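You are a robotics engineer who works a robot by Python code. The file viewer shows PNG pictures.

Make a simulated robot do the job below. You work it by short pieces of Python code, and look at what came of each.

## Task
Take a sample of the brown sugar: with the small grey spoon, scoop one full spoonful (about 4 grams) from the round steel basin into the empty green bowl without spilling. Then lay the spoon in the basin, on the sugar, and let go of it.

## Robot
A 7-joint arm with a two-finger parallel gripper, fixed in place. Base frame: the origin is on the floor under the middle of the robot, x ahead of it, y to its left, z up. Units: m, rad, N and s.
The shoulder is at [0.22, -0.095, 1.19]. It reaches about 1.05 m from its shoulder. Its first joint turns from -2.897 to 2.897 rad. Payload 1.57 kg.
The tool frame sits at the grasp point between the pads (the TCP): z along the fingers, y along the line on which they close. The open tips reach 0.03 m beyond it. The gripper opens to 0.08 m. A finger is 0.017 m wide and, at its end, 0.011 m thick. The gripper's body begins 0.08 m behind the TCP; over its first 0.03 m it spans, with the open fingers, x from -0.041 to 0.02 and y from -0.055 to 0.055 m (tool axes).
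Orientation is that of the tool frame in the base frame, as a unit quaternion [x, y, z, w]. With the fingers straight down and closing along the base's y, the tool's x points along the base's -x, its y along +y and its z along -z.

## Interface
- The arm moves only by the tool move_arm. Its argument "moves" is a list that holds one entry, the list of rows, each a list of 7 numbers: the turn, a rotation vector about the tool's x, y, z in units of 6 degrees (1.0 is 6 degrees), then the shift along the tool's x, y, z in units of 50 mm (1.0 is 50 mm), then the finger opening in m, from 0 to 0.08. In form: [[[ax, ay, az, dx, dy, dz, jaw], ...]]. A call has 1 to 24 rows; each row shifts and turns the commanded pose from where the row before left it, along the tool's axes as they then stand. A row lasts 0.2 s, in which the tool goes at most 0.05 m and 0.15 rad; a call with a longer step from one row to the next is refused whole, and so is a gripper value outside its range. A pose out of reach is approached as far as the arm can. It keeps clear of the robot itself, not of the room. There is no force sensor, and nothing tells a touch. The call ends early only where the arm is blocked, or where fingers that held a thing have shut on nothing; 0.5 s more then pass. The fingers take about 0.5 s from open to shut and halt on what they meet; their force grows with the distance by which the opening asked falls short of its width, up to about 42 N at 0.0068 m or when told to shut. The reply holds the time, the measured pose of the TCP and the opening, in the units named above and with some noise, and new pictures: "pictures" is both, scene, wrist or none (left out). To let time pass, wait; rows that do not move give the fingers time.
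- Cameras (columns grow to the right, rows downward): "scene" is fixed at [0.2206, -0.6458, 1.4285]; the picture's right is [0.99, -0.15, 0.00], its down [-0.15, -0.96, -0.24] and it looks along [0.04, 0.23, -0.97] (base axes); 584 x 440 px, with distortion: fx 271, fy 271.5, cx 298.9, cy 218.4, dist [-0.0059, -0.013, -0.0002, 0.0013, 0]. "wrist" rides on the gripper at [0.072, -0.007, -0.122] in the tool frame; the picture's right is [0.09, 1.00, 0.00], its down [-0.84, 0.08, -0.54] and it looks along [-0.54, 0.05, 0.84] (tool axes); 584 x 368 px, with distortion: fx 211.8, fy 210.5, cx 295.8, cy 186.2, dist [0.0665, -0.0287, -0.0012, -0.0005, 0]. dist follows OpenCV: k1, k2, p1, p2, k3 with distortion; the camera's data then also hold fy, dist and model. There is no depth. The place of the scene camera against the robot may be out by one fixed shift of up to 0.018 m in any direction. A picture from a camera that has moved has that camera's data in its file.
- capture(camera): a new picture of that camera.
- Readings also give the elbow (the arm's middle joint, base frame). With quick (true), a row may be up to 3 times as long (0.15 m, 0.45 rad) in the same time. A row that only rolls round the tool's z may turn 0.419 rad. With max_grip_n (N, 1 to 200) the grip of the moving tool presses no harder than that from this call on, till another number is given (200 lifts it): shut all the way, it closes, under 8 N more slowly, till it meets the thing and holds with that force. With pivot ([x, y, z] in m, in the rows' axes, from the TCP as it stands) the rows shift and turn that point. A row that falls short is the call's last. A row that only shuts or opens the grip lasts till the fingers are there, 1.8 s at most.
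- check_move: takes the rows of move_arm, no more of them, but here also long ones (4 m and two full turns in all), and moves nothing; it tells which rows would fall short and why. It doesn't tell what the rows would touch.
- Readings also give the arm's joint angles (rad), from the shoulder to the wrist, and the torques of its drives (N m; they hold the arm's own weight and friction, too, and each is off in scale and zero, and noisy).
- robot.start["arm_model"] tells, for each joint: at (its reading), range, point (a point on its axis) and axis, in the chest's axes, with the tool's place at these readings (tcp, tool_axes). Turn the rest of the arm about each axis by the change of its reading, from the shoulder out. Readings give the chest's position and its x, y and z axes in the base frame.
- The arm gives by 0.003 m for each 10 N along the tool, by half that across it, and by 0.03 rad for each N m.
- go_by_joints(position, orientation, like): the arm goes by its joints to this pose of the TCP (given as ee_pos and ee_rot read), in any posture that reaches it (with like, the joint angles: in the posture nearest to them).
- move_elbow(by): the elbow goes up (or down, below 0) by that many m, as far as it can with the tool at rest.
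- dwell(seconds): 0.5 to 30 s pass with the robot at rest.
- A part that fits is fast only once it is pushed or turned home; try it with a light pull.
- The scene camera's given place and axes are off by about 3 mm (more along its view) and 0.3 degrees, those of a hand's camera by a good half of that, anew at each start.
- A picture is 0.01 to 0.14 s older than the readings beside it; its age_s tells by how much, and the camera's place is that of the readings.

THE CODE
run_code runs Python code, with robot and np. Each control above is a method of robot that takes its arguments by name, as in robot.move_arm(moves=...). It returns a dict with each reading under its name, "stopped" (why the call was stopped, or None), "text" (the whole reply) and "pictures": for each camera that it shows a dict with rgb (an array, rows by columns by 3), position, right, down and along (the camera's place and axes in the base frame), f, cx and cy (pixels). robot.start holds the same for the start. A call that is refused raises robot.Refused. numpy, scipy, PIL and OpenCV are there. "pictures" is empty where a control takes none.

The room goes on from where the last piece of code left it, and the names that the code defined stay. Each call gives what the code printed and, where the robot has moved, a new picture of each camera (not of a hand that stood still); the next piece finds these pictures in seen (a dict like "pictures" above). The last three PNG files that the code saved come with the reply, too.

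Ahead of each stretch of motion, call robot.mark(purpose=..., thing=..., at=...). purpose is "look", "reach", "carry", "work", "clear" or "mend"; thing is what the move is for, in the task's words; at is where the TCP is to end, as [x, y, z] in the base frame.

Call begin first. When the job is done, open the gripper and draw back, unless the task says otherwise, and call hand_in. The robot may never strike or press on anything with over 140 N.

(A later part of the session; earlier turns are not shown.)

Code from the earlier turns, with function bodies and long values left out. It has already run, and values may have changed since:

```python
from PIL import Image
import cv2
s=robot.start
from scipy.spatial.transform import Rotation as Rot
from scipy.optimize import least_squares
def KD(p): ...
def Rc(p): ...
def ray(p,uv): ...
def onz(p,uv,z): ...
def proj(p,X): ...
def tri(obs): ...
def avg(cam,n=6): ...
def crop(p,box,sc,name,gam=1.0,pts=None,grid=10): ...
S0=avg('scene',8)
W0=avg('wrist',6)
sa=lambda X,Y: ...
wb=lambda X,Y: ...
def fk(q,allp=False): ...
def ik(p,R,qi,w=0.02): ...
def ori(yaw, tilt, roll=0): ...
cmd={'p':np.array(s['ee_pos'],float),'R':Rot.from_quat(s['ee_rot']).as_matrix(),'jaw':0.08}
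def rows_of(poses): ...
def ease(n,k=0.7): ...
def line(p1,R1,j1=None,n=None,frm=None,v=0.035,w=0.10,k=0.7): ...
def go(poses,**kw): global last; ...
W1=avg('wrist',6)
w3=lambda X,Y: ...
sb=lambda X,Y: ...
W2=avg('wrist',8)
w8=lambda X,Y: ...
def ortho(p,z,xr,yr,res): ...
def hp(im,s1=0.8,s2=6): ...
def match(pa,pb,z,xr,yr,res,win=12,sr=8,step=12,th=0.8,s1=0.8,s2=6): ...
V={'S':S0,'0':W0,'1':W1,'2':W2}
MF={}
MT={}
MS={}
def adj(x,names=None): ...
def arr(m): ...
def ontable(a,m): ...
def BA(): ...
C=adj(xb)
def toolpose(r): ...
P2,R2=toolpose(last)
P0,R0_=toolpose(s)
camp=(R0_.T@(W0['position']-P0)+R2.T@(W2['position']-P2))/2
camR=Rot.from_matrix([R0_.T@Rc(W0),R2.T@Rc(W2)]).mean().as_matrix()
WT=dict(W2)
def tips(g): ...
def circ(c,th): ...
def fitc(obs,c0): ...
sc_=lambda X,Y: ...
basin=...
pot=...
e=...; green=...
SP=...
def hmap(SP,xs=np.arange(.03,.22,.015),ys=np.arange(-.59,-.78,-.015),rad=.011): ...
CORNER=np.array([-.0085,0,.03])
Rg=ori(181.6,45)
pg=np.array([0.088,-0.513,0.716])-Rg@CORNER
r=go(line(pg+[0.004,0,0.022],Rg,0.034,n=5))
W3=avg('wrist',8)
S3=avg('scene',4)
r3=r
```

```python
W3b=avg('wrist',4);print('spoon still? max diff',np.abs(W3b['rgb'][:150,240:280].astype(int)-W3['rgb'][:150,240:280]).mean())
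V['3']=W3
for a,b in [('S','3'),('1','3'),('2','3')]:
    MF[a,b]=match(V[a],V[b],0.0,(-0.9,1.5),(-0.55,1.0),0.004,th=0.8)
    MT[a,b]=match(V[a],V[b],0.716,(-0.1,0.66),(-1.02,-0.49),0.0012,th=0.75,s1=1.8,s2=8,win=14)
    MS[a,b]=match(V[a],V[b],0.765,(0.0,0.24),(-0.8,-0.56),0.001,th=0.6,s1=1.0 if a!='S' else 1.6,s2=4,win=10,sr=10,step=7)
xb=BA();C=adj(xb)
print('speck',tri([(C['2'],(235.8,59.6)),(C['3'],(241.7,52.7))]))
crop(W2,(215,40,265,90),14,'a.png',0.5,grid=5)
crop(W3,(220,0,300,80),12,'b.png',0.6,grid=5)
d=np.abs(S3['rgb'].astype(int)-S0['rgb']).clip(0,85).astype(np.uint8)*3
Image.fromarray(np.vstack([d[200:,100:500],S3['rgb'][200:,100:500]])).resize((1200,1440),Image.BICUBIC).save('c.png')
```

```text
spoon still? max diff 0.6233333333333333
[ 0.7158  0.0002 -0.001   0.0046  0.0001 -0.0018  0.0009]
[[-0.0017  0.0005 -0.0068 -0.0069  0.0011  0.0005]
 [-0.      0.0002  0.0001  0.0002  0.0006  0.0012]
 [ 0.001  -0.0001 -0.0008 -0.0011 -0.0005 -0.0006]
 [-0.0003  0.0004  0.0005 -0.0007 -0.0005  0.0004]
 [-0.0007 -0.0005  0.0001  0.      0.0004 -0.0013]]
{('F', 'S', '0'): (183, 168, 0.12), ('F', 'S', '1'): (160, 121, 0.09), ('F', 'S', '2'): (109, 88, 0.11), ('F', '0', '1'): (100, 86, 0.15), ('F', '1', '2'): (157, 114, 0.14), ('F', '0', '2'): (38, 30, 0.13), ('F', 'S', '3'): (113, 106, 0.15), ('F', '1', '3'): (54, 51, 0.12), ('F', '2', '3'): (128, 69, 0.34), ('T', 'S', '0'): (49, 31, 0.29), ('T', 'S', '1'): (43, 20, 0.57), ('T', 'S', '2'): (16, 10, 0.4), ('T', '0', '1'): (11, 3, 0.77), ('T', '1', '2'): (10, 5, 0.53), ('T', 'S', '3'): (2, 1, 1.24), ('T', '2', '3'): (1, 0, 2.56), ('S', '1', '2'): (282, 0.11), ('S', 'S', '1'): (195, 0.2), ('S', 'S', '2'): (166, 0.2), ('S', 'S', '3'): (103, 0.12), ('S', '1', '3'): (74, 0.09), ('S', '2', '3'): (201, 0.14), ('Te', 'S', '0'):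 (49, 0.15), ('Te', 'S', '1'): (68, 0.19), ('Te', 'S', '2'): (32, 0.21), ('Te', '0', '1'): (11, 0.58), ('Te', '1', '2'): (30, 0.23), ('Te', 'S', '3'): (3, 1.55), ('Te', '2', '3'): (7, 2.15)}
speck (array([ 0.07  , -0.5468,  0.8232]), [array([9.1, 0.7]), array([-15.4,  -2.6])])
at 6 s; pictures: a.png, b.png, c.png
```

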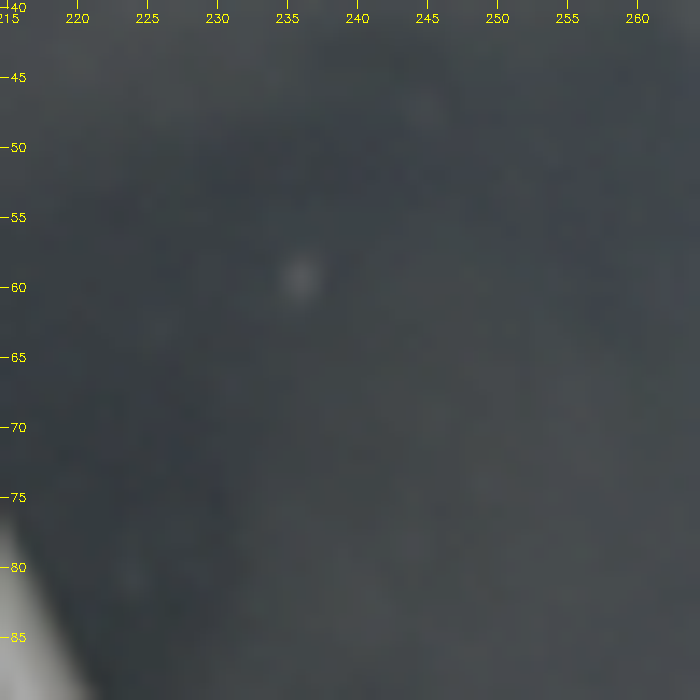

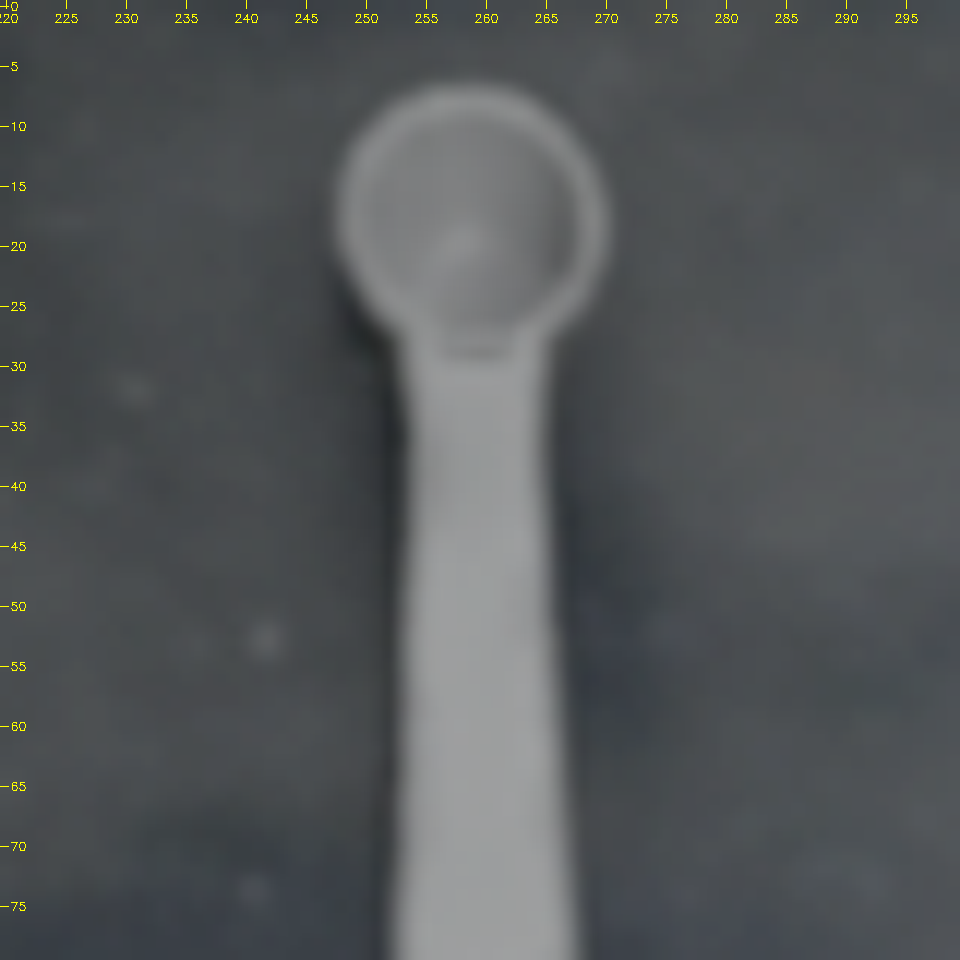

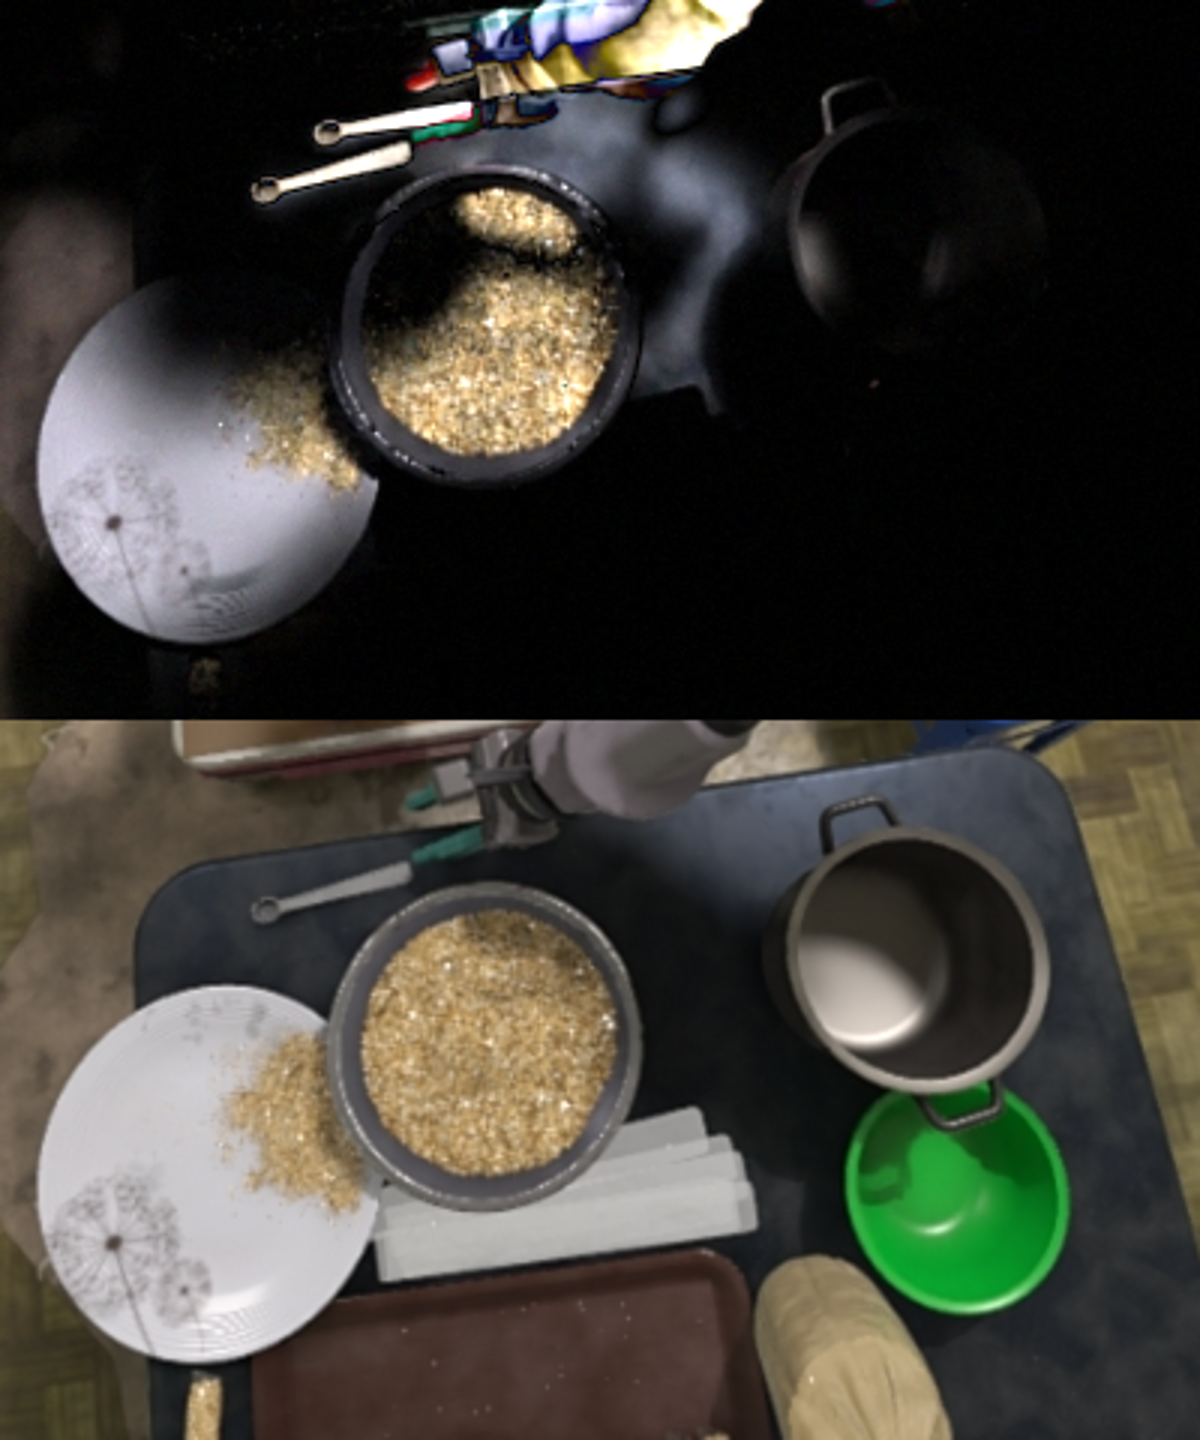

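```python
def peak(p,uv,r=3):
    g=p['rgb'].astype(np.float32).mean(2);g=cv2.GaussianBlur(g,(0,0),.7)-cv2.GaussianBlur(g,(0,0),3)
    u,v=int(round(uv[0])),int(round(uv[1]));w=g[v-r:v+r+1,u-r:u+r+1];y,x=np.unravel_index(w.argmax(),w.shape);y+=v-r;x+=u-r
    return np.array([x+.5*(g[y,x-1]-g[y,x+1])/(g[y,x-1]-2*g[y,x]+g[y,x+1]),y+.5*(g[y-1,x]-g[y+1,x])/(g[y-1,x]-2*g[y,x]+g[y+1,x])]),g[y,x]
for a,b,uv in(('2','3',(236,59)),('3','2',(241.7,52.7)),('3','2',(230.7,32)),('3','2',(240.7,73.7)),('0','1',(246,29))):
    u,h=peak(C[a],uv);v,h2=peak(C[b],proj(C[b],onz(C[a],u,.715))[0]);print(u,v,h,h2,tri([(C[a],u),(C[b],v)]))
CS=dict(C['S']);CS['rgb']=S3['rgb']
crop(CS,(178,235,248,275),20,'a.png',.7,grid=5)
for z in(.716,.718):print(z,onz(C['3'],[(261.2,142.9),(250.7,138),(271.5,138)],z))
for z in(.724,.727,.73):print(z,onz(C['3'],[(258.9,17.6),(247.4,17.5),(270.4,18),(258.9,6.3)],z))
```

```text
[236.0154  59.3927] [228.991  86.2  ] 7.4437428 19.393948 (array([ 0.0098, -0.5807,  0.7162]), [array([-0.,  0.]), array([ 0., -0.])])
[241.7797  52.8147] [243.8879  26.8902] 9.243973 5.3691864 (array([-0.0282, -0.574 ,  0.7159]), [array([ 0., -0.]), array([-0.,  0.])])
[230.7825  32.0066] [233.0601   6.2712] 5.5324135 5.4648914 (array([-0.05  , -0.5877,  0.7158]), [array([ 0., -0.]), array([-0.,  0.])])
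[240.7688  73.914 ] [244.9007  47.5592] 5.465561 1.4974613 (array([-0.004 , -0.5713,  0.7173]), [array([ 0.2, -0. ]), array([-0.1,  0.1])])
[246.0145  29.137 ] [243.0653 208.6811] 6.5056686 2.1600876 (array([ 0.3195, -0.5644,  0.7072]), [array([-1.4, -0.2]), array([1.3, 0. ])])
0.716 [[ 0.0626 -0.5441  0.716 ]
 [ 0.059  -0.5541  0.716 ]
 [ 0.0566 -0.5354  0.716 ]]
0.718 [[ 0.0634 -0.5438  0.718 ]
 [ 0.0599 -0.5537  0.718 ]
 [ 0.0575 -0.5352  0.718 ]]
0.724 [[-0.0623 -0.5606  0.724 ]
 [-0.0605 -0.5715  0.724 ]
 [-0.0639 -0.5497  0.724 ]
 [-0.0754 -0.5622  0.724 ]]
0.727 [[-0.0589 -0.5599  0.727 ]
 [-0.057  -0.5706  0.727 ]
 [-0.0604 -0.5491  0.727 ]
 [-0.0717 -0.5615  0.727 ]]
0.73 [[-0.0554 -0.5591  0.73  ]
 [-0.0536 -0.5696  0.73  ]
 [-0.0569 -0.5485  0.73  ]
 [-0.068  -0.5607  0.73  ]]
at 6 s; pictures: a.png
```

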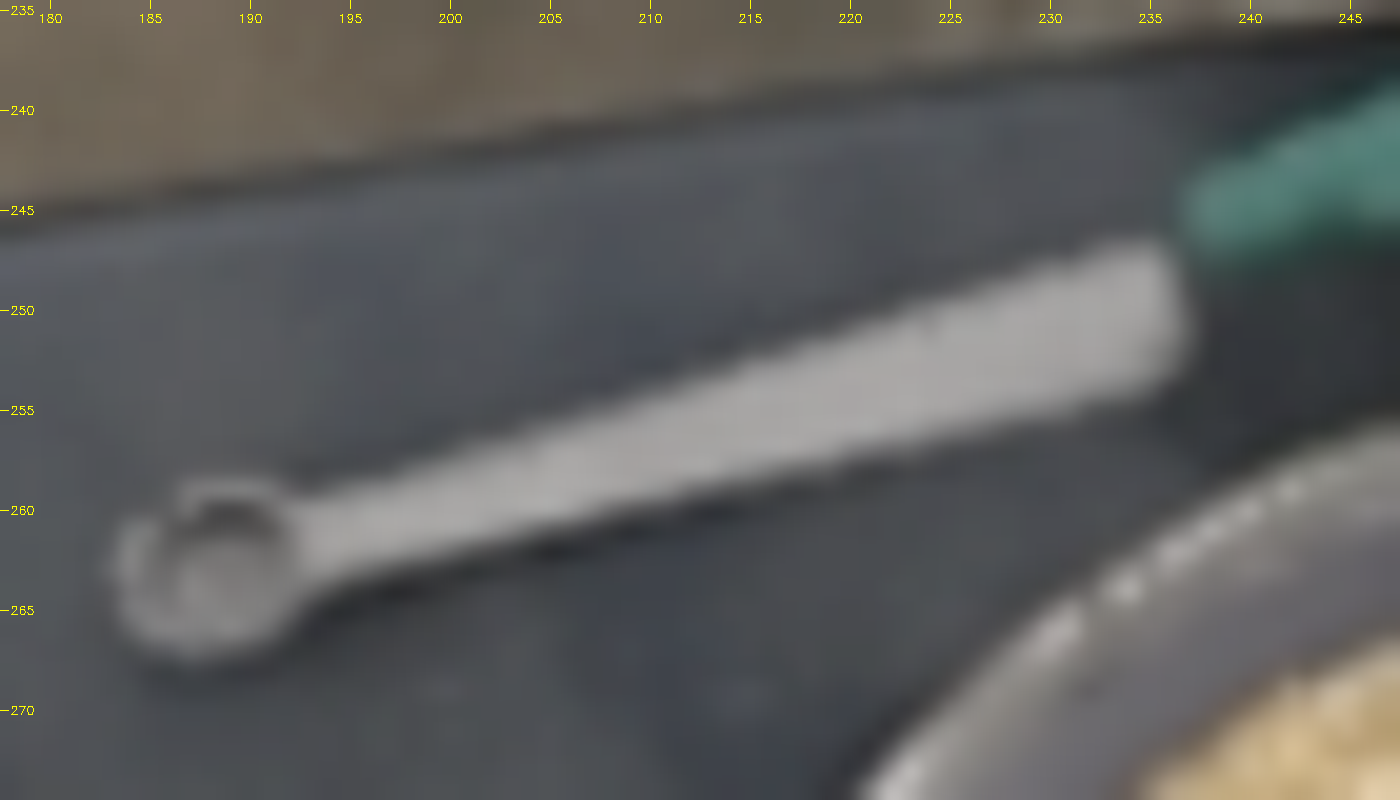

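```python
crop(W3,(0,0,240,368),4,'a.png',0.6,grid=20)
crop(S3,(225,175,345,265),12,'b.png',0.6)
print('bowl',tri([(C['3'],(258.9,17.6)),(CS,(187.9,262.9))]),'end',tri([(C['3'],(261.2,142.9)),(CS,(236.7,250.0))]))
bobs=[(C['S'],[sc_(*a) for a in[(550,72),(953,500),(535,951),(110,520),(845,205),(250,200),(810,840)]]),
 (C['1'],[w3(*a) for a in[(74,130),(430,477),(718,170),(640,395)]]),
 (C['2'],[w3(*a) for a in[(695,410),(260,829),(0,745),(0,115),(490,65),(620,190),(560,718)]])]
basin,e=fitc(bobs,[.12,-.68,.8,.11]);print('basin',basin,e)
crop(W3,(0,0,240,368),4,'a.png',0.6,grid=20,pts=proj(C['3'],circ(basin,np.radians(np.arange(20,200,5)))))
def boxd(X,lo,hi):return np.linalg.norm(np.maximum(np.maximum(np.array(lo)-X,X-np.array(hi)),0),axis=1)
th=np.linspace(0,2*np.pi,360);rim=np.vstack([circ(basin+[0,0,.002,-d],th) for d in(0,.004,.008)])
E=np.array([.0634,-.5438]);B=np.array([-.059,-.560]);dd=(B-E)/np.linalg.norm(B-E);hd=np.degrees(np.arctan2(dd[1],dd[0]))%360;print(hd)
for al in(28,30,32,34,36,38,40):
    R=ori(hd,al);p=np.r_[E+.036*dd,.7165]-R@CORNER;X=(rim-p)@R
    print(al,boxd(X,(-.041,-.055,-.11),(.02,.055,-.08)).min().round(4),boxd(X,(-.015,-.04,-.08),(.015,.04,.03)).min().round(4),boxd(X,(-.06,-.06,-.3),(.06,.06,-.11)).min().round(4))
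for k in V:
    if k!='S':
        R=Rc(V[k])@camR.T;print(k,V[k]['position']-R@np.array([.072,-.007,-.122]))
print(cmd['p'],fk(np.array(r3['joint angles']))[0])
```

```text
bowl (array([-0.0498, -0.5575,  0.7351]), [array([ 0.4, -0.2]), array([0.1, 0.1])]) end (array([ 0.0733, -0.5422,  0.7369]), [array([-1.7,  2.1]), array([-0.8, -0.4])])
basin [ 0.125  -0.6851  0.7754  0.1203] [-0.4 -0.  -1.1 -0.3  0.6 -1.9  0.6  0.7 -0.2  0.3  0.1  0.1 -1.2  0.1  0.   0.5  0.6  0.2]
187.53944513950935
28 0.021 0.0 0.0385
30 0.0181 0.0 0.0346
32 0.0152 0.0 0.0305
34 0.0121 0.0 0.0264
36 0.009 0.0 0.0221
38 0.0058 0.0 0.0177
40 0.0025 0.0 0.0133
0 [ 0.4051 -0.48    0.9907]
1 [ 0.2392 -0.4922  0.9175]
2 [ 0.1498 -0.5068  0.8355]
3 [ 0.1071 -0.5109  0.766 ]
[ 0.1072 -0.5126  0.7652] [ 0.1047 -0.5104  0.7688]
at 6 s; pictures: b.png, a.png
```

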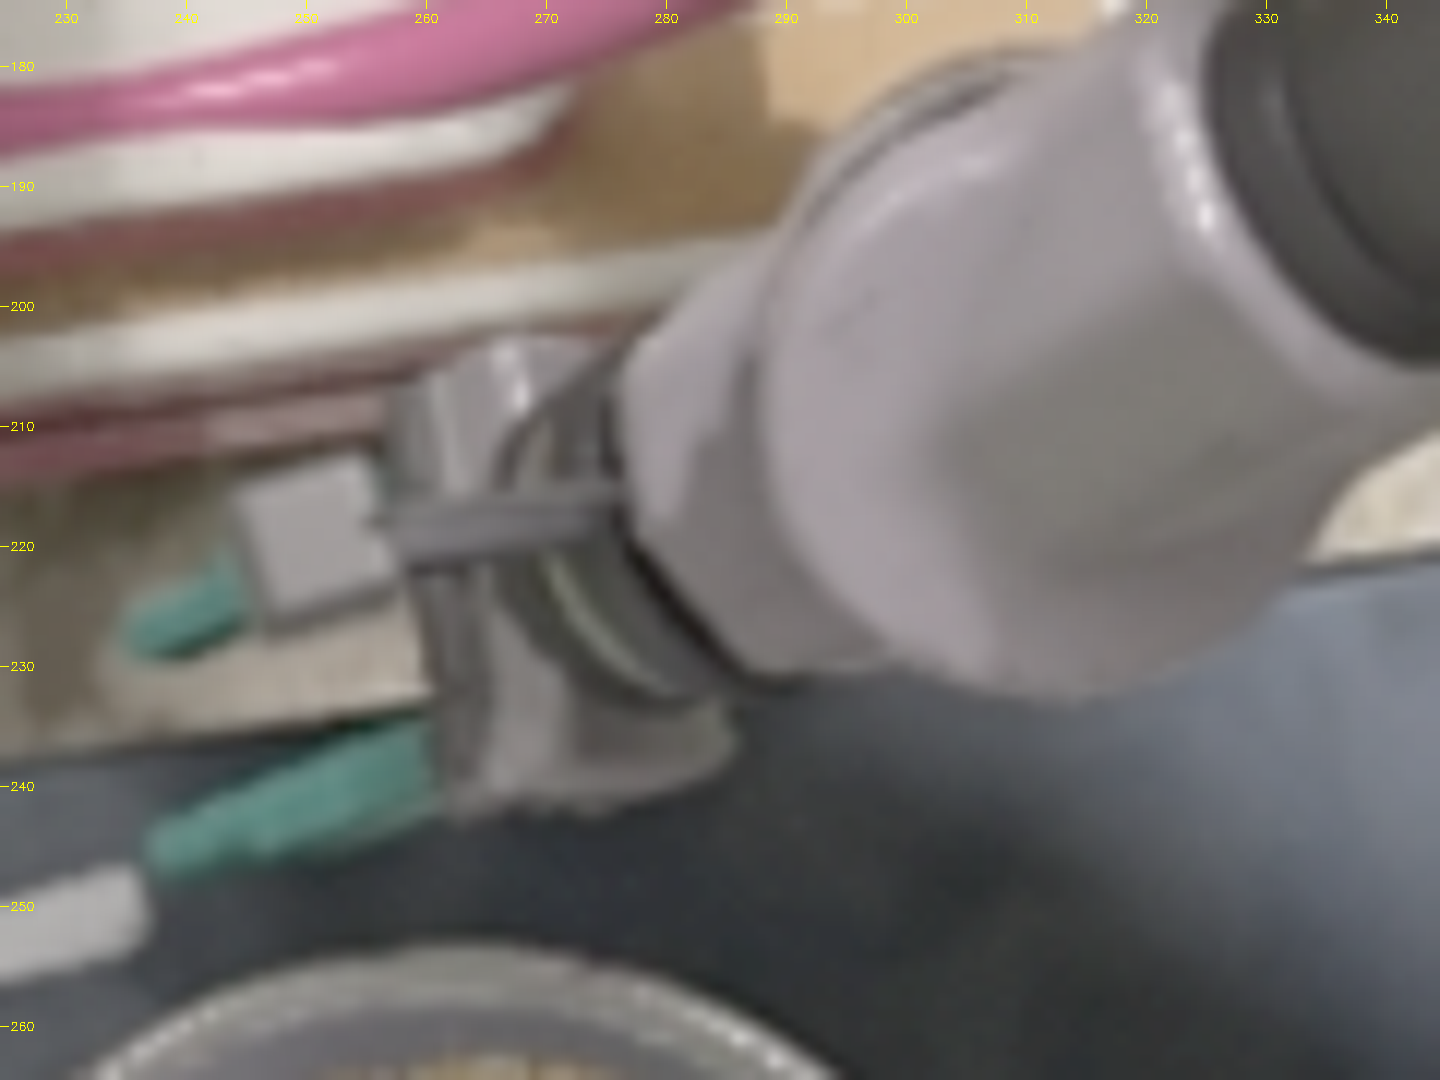

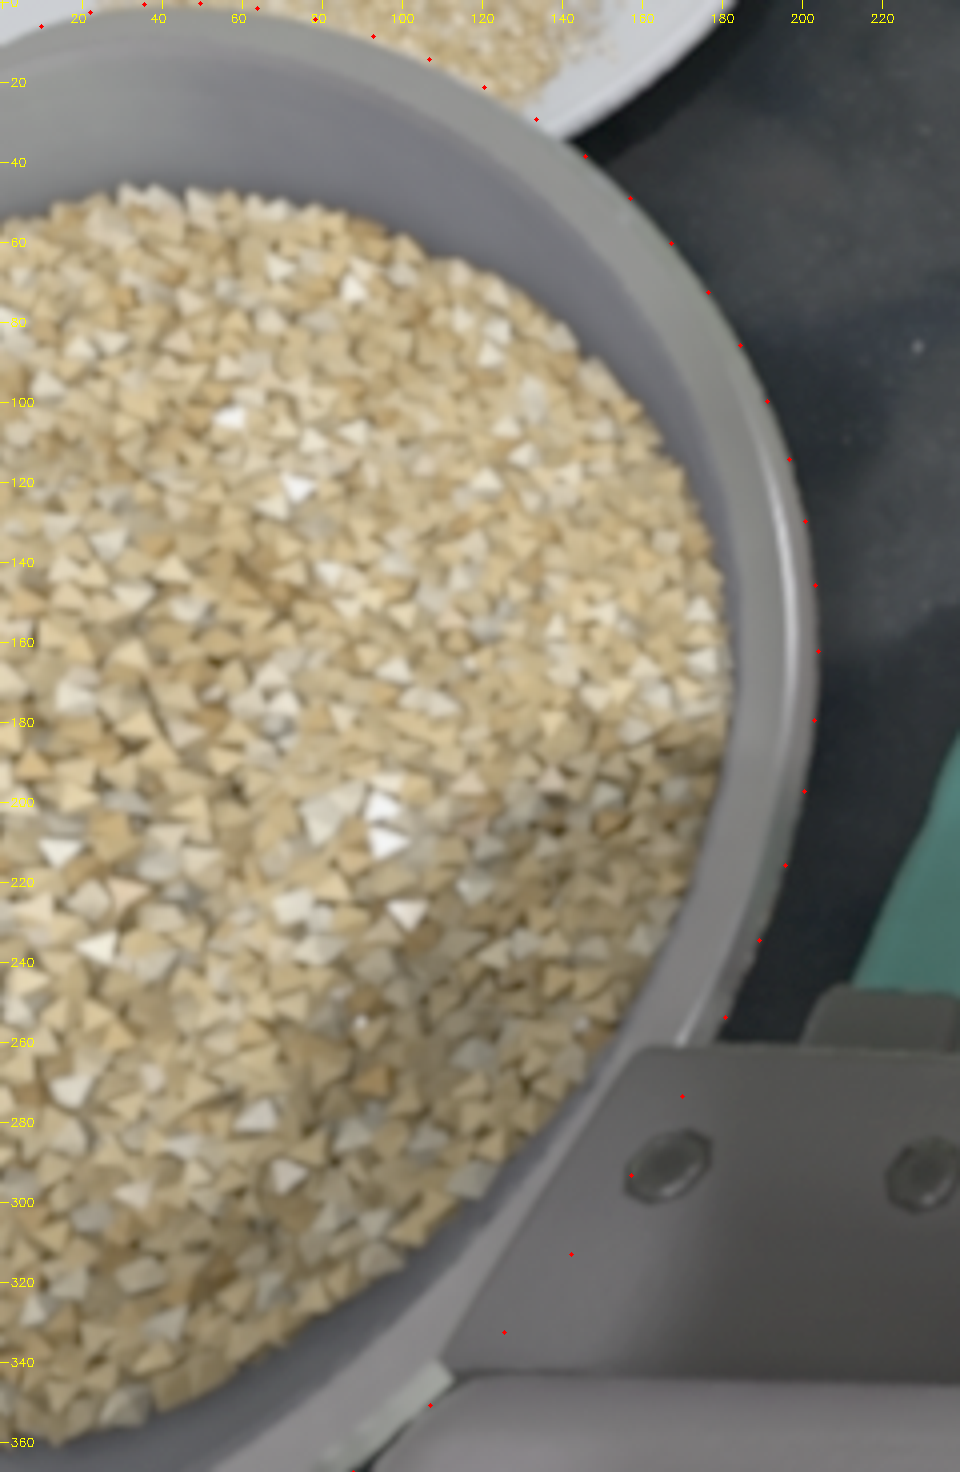

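```python
def tooladj(x):
    q=dict(WT);R=camR@Rot.from_rotvec(x[4:7]).as_matrix();q.update(position=np.array([.072,-.007,-.122])+camR@x[1:4],right=R[:,0],down=R[:,1],along=R[:,2]);return q
WTa=tooladj(xb)
def onplane(p,uv,n,d):
    r=ray(p,uv);o=np.array(p['position']);n=np.array(n,float);return o+r*((d-o@n)/(r@n))[:,None]
print(onplane(WTa,[(274.3,147.7),(320.8,152.2),(259.5,148),(252,168.5),(244.5,170),(235,191),(212,246),(205,247),(200,260),(157,261),(109,340)],[1,0,0],.0085))
print(onplane(WTa,[(274,166),(317.7,170.5)],[1,0,0],-.0085))
S3c=avg('scene',8);W3c=avg('wrist',8);CS['rgb']=S3c['rgb']
edge3=[(261.2,142.9),(250.7,138),(271.5,138),(251.4,100),(269.2,100),(252.8,60),(266,60)]
ring3=[(258.9+11.5*np.cos(t),17.6+11.3*np.sin(t)) for t in np.linspace(0,6.28,13)]
crop(CS,(178,235,248,275),20,'a.png',.7,grid=5,pts=np.vstack([proj(CS,onz(C['3'],edge3,.72)),proj(CS,onz(C['3'],ring3,.727))]))
crop(CS,(178,235,248,275),20,'b.png',.7,grid=5,pts=np.vstack([proj(CS,onz(C['3'],edge3,.73)),proj(CS,onz(C['3'],ring3,.735))]))
crop(W3c,(235,0,295,160),8,'c.png',.6,pts=edge3+ring3)
```

```text
[[ 0.0085 -0.0169  0.0295]
 [ 0.0085  0.0176  0.0284]
 [ 0.0085 -0.0273  0.0266]
 [ 0.0085 -0.0273 -0.005 ]
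 [ 0.0085 -0.0312 -0.0076]
 [ 0.0085 -0.0314 -0.0297]
 [ 0.0085 -0.031  -0.0649]
 [ 0.0085 -0.0332 -0.0655]
 [ 0.0085 -0.0329 -0.0709]
 [ 0.0085 -0.0458 -0.072 ]
 [ 0.0085 -0.0448 -0.094 ]]
[[-0.0085 -0.0169  0.033 ]
 [-0.0085  0.018   0.0312]]
at 6 s; pictures: a.png, b.png, c.png
```

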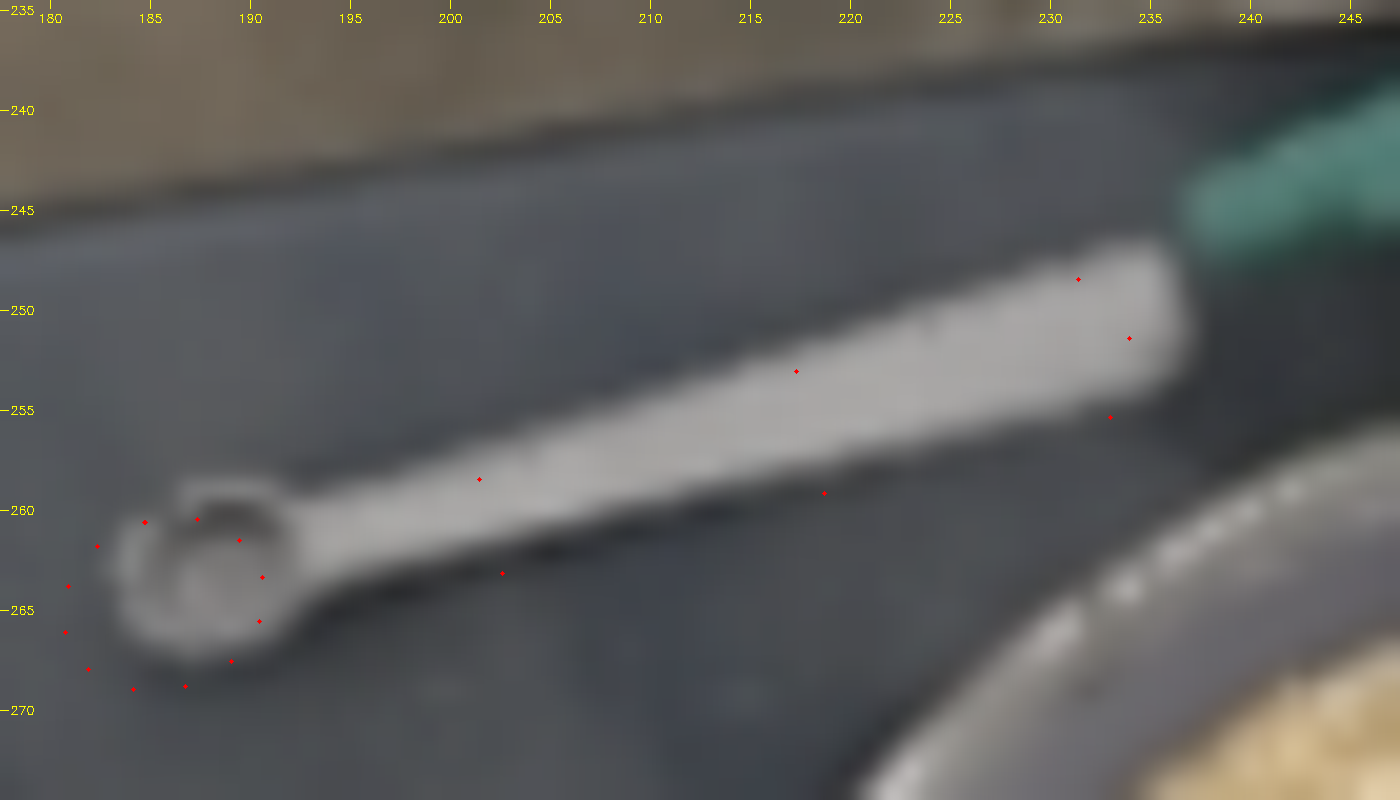

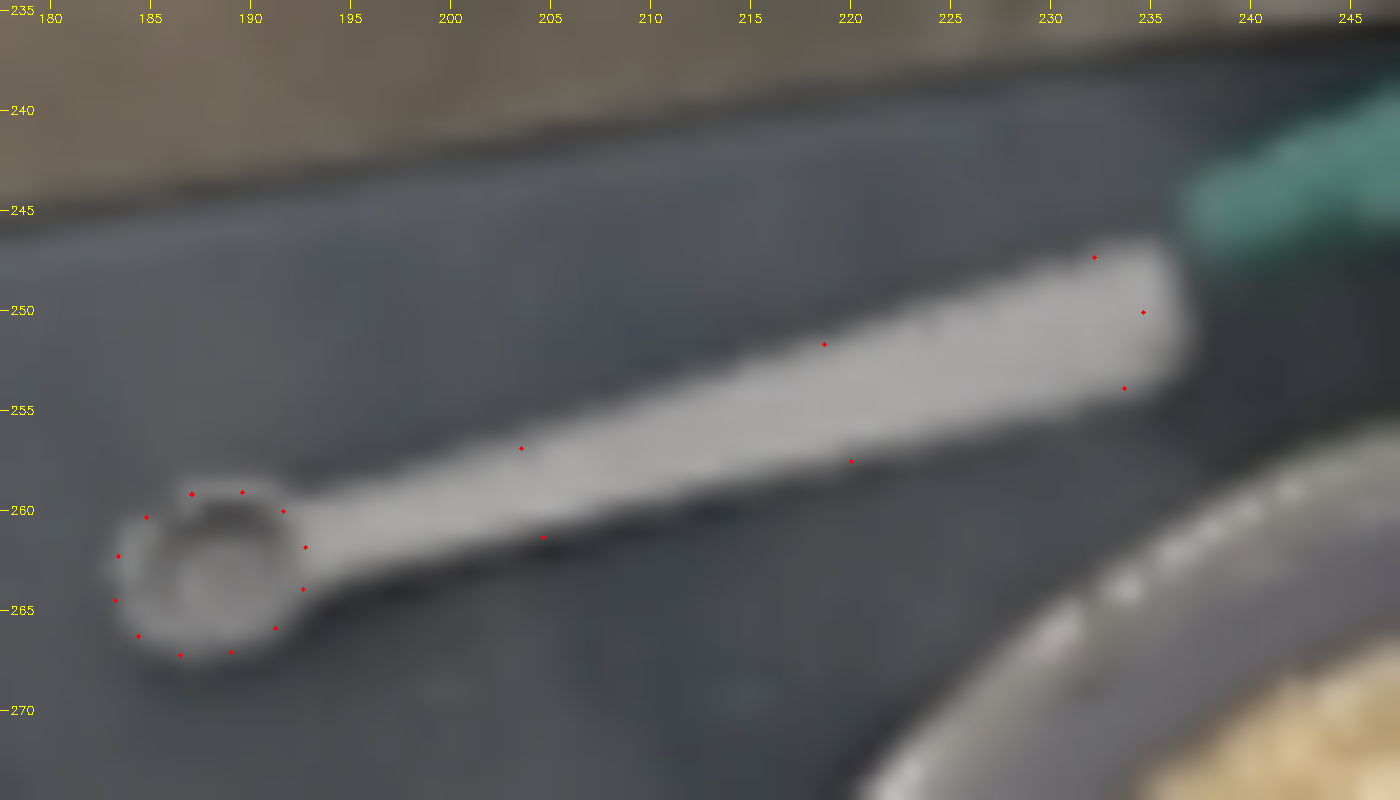

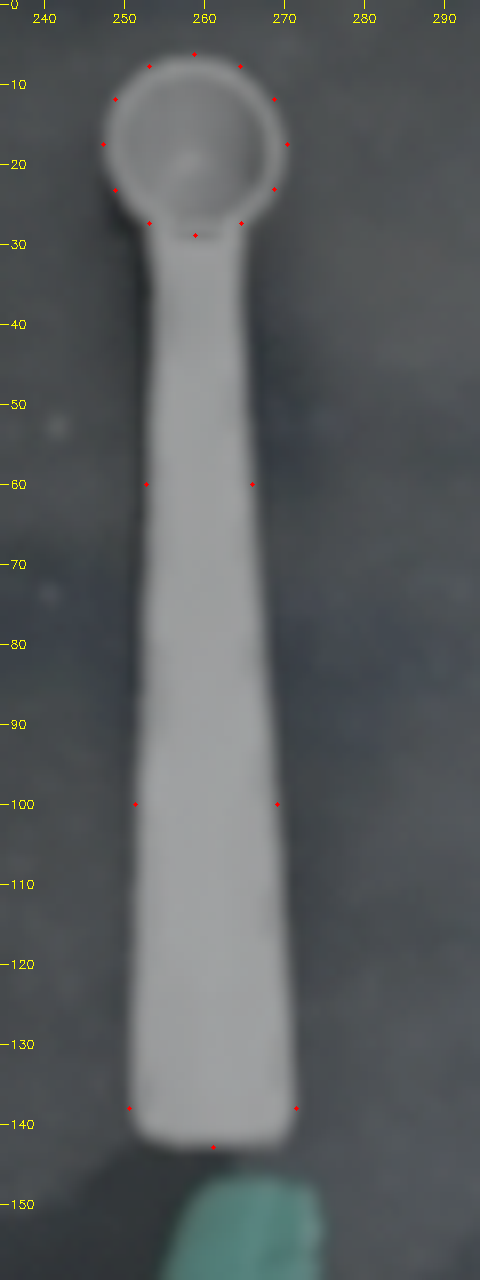

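```python
print(proj(CS,[[.0098,-.5807,.716],[-.0282,-.574,.716]]),peak(CS,(215,269))[0],peak(CS,(200,269))[0])
def clr(p,R,g):
    X=(rim-p)@R
    return (boxd(X,(-.041,-.055,-.11),(.02,.055,-.08)).min().round(4),boxd(X,(-.013,-g/2-.016,-.08),(.01,g/2+.016,.03)).min().round(4),boxd(X,(-.06,-.06,-.3),(.06,.06,-.11)).min().round(4))
E=np.array([.069,-.5425]);B=np.array([-.050,-.5577]);dd=(B-E)/np.linalg.norm(B-E);hd=np.degrees(np.arctan2(dd[1],dd[0]))%360;print(hd)
for zc in(.7165,.72):
  for off in(.036,.046):
    for al in(32,35,38):
        R=ori(hd,al);p=np.r_[E+off*dd,zc]-R@CORNER;print(zc,off,al,clr(p,R,.028))
R=ori(hd,35);ppre=np.r_[E+.044*dd,.744]-R@CORNER
path=line(ppre,R,.028,n=4)
for a in path:print(a[0],a[0]+a[1]@CORNER,clr(*a))
print(robot.check_move(moves=[rows_of(path)])['text'])
crop(W3c,(240,120,285,160),24,'a.png',.45,grid=5)
```

```text
[[214.6477 269.0949]
 [199.7153 268.7001]] [214.7206 269.2149] [199.8575 269.2289]
187.27903689057413
0.7165 0.036 32 (np.float64(0.0152), np.float64(0.002), np.float64(0.0305))
0.7165 0.036 35 (np.float64(0.0106), np.float64(0.001), np.float64(0.0242))
0.7165 0.036 38 (np.float64(0.0058), np.float64(0.0001), np.float64(0.0177))
0.7165 0.046 32 (np.float64(0.0152), np.float64(0.0049), np.float64(0.0305))
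0.7165 0.046 35 (np.float64(0.0106), np.float64(0.0034), np.float64(0.0242))
0.7165 0.046 38 (np.float64(0.0058), np.float64(0.002), np.float64(0.0177))
0.72 0.036 32 (np.float64(0.0187), np.float64(0.0026), np.float64(0.034))
0.72 0.036 35 (np.float64(0.0141), np.float64(0.0015), np.float64(0.0277))
0.72 0.036 38 (np.float64(0.0093), np.float64(0.0005), np.float64(0.0212))
0.72 0.046 32 (np.float64(0.0187), np.float64(0.0055), np.float64(0.034))
0.72 0.046 35 (np.float64(0.0141), np.float64(0.0041), np.float64(0.0277))
0.72 0.046 38 (np.float64(0.0093), np.float64(0.0028), np.float64(0.0212))
[ 0.0945 -0.5186  0.7667] [ 0.0801 -0.5193  0.739 ] (np.float64(0.0211), np.float64(0.0149), np.float64(0.0371))
[ 0.0714 -0.5297  0.7693] [ 0.0586 -0.5306  0.7409] (np.float64(0.0268), np.float64(0.0085), np.float64(0.0377))
[ 0.0482 -0.5407  0.772 ] [ 0.0372 -0.5419  0.7429] (np.float64(0.0341), np.float64(0.0074), np.float64(0.0467))
[ 0.0355 -0.5468  0.7734] [ 0.0254 -0.5481  0.744 ] (np.float64(0.0381), np.float64(0.0091), np.float64(0.0517))
every row is in reach
at 6 s; pictures: scene, wrist, a.png
```

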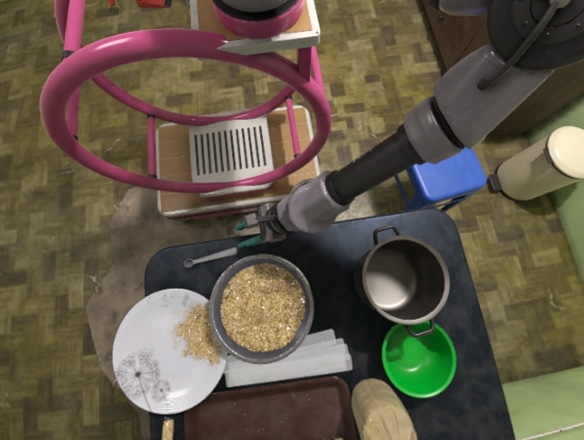

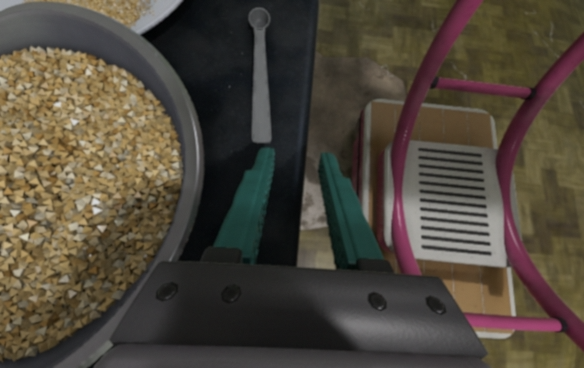

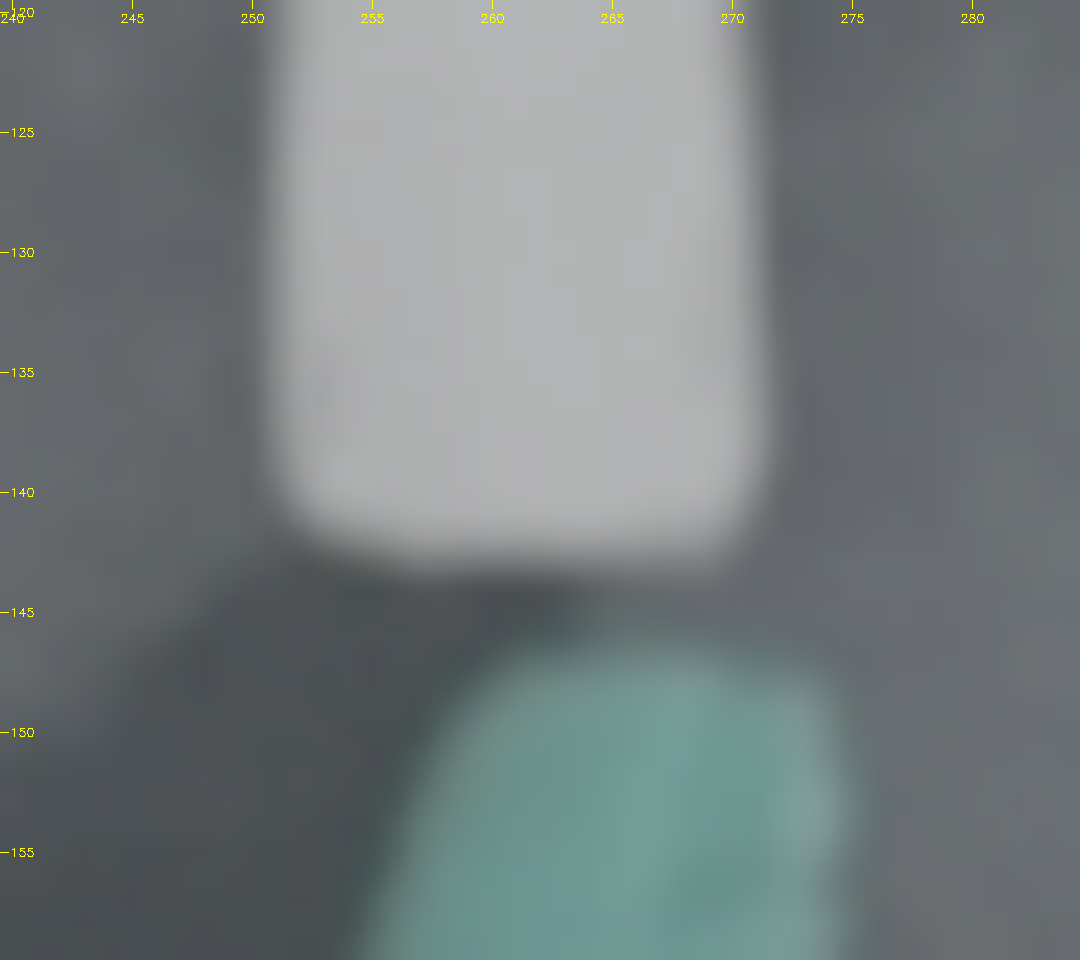

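```python
print(S3['age_s'],W3['age_s'],S3c['age_s'],W3c['age_s'])
r=robot.dwell(seconds=0.5);print(r['text'])
S4=avg('scene',8);W4=avg('wrist',8);CS['rgb']=S4['rgb']
print(S4['age_s'],W4['age_s'],W4['position'],W3['position'])
crop(CS,(168,235,248,285),18,'a.png',.7,grid=5,pts=np.vstack([proj(CS,onz(C['3'],edge3,.72)),proj(CS,onz(C['3'],ring3,.727))]))
crop(W4,(215,0,315,160),8,'b.png',.6,pts=edge3+ring3)
```

```text
0.095 0.037 0.095 0.037
time_s: 6.2
ee_pos: [0.1057, -0.5108, 0.768]
ee_rot: [-0.015, 0.924, -0.005, -0.383]
finger_gap: 0.0338
joint angles: [0.824, 1.407, -0.668, 2.077, -0.337, 0.127, -0.845]
joint torques: [0.08, -27.76, -6.97, 1.93, -0.08, 0.27, -0.06]
elbow: [0.4964, -0.4297, 1.2303]
chest position: [0.2211, -0.0027, 1.1891]
chest axes: [[1.0, 0.0, -0.0008], [0.0, 1.0, 0.0017], [0.0008, -0.0017, 1.0]]
0.073 0.048 [ 0.1426 -0.5167  0.9034] [ 0.1425 -0.5168  0.9032]
at 6 s; pictures: scene, wrist, a.png, b.png
```

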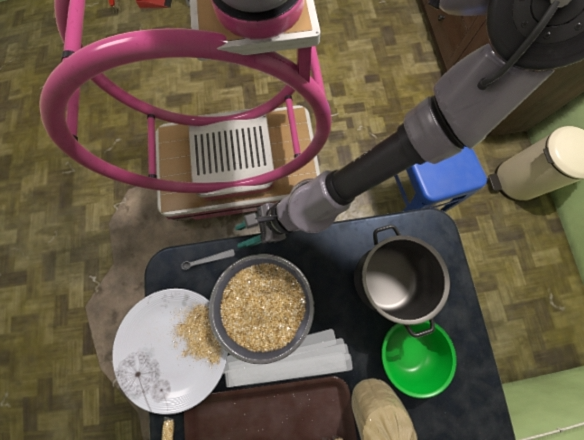

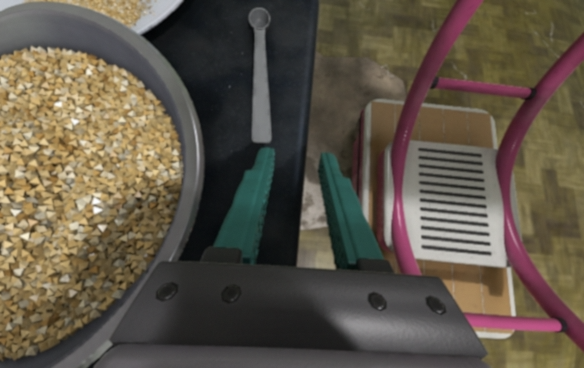

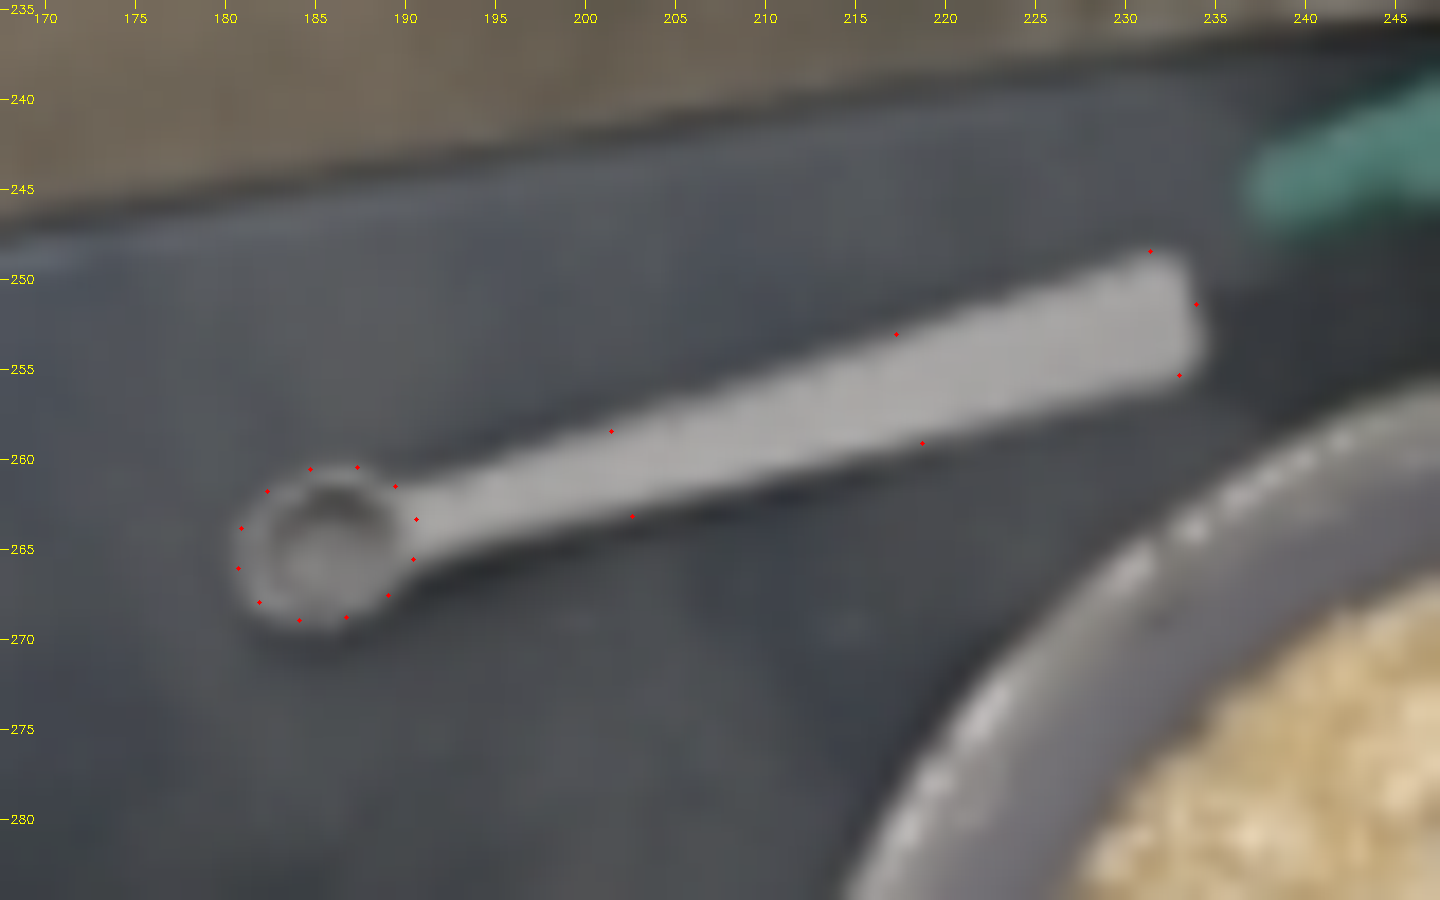

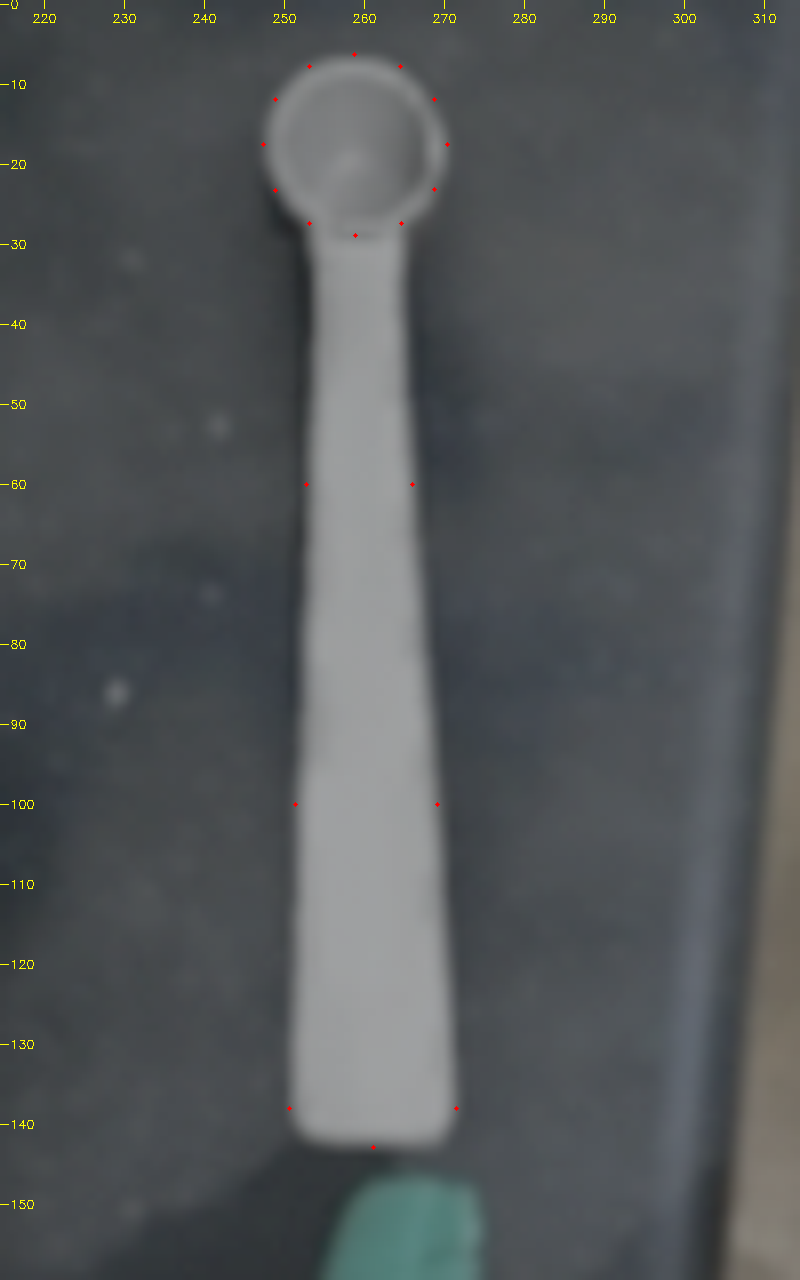

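```python
def adjw(p):
    q=dict(p);R=Rc(p);pos=np.array(p['position'])+R@xb[1:4];R=R@Rot.from_rotvec(xb[4:7]).as_matrix()
    q.update(position=pos,right=R[:,0],down=R[:,1],along=R[:,2]);return q
def tcp_from(c):
    R=Rc(c)@Rc(WTa).T;return c['position']-R@WTa['position'],R
pa,Ra=tcp_from(C['3']);off=(pa+Ra@CORNER)-(cmd['p']+cmd['R']@CORNER);print('offset',off,np.degrees(Rot.from_matrix(Ra@cmd['R'].T).as_rotvec()))
E=np.array([.0636,-.5437]);B=np.array([-.0592,-.560]);dd=(B-E)/np.linalg.norm(B-E);hd=np.degrees(np.arctan2(dd[1],dd[0]))%360
Rg=ori(hd,35);pg=np.r_[E+.043*dd,.7163]-Rg@CORNER
print(clr(pg,Rg,.027))
def bez(P,R1,j1,n,k=0.7):
    P=[cmd['p']]+[np.array(p,float) for p in P];rv=Rot.from_matrix(cmd['R'].T@R1).as_rotvec();out=[]
    for t in ease(n,k):
        Q=P
        while len(Q)>1:Q=[a+(b-a)*t for a,b in zip(Q,Q[1:])]
        out.append((Q[0],cmd['R']@Rot.from_rotvec(rv*t).as_matrix(),cmd['jaw']+(j1-cmd['jaw'])*t))
    return out
path=bez([pg+[.012,.010,.034]-off,pg+[0,0,.015]-off],Rg,.027,5)
path=[(p,R,.027) for p,R,j in path]
for a in path:print(a[0]+off+a[1]@CORNER,clr(a[0]+off,a[1],a[2]))
robot.mark(purpose='reach',thing='small grey spoon',at=[float(v) for v in pg])
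r=go(path)
W5=avg('wrist',8);S5=avg('scene',4)
crop(W5,(195,0,365,270),5,'a.png',0.6,grid=10)
```

```text
offset [-0.0008  0.0013  0.0009] [ 0.0238 -0.0392  0.1134]
(np.float64(0.0104), np.float64(0.0041), np.float64(0.024))
[ 0.0766 -0.5184  0.7415] (np.float64(0.0223), np.float64(0.0188), np.float64(0.0371))
[ 0.0539 -0.5293  0.7436] (np.float64(0.0271), np.float64(0.0125), np.float64(0.0371))
[ 0.0345 -0.5397  0.7415] (np.float64(0.0297), np.float64(0.0101), np.float64(0.0412))
[ 0.0242 -0.5465  0.7358] (np.float64(0.0279), np.float64(0.0086), np.float64(0.0408))
[ 0.021  -0.5494  0.7313] (np.float64(0.0254), np.float64(0.0074), np.float64(0.039))
stopped None t 7.7 pos [0.0314, -0.5462, 0.7628] err mm [-0.554   3.1052  2.9568] rot err [ 0.2447 -0.0018 -0.3049] gap 0.0268
q [1.103, 1.347, -0.67, 2.039, -0.445, -0.117, -0.939] tau [-0.02, -28.96, -7.36, 0.46, 0.17, 0.04, -0.02] elbow [0.3918, -0.4926, 1.2522]
at 8 s; pictures: scene, wrist, a.png
```

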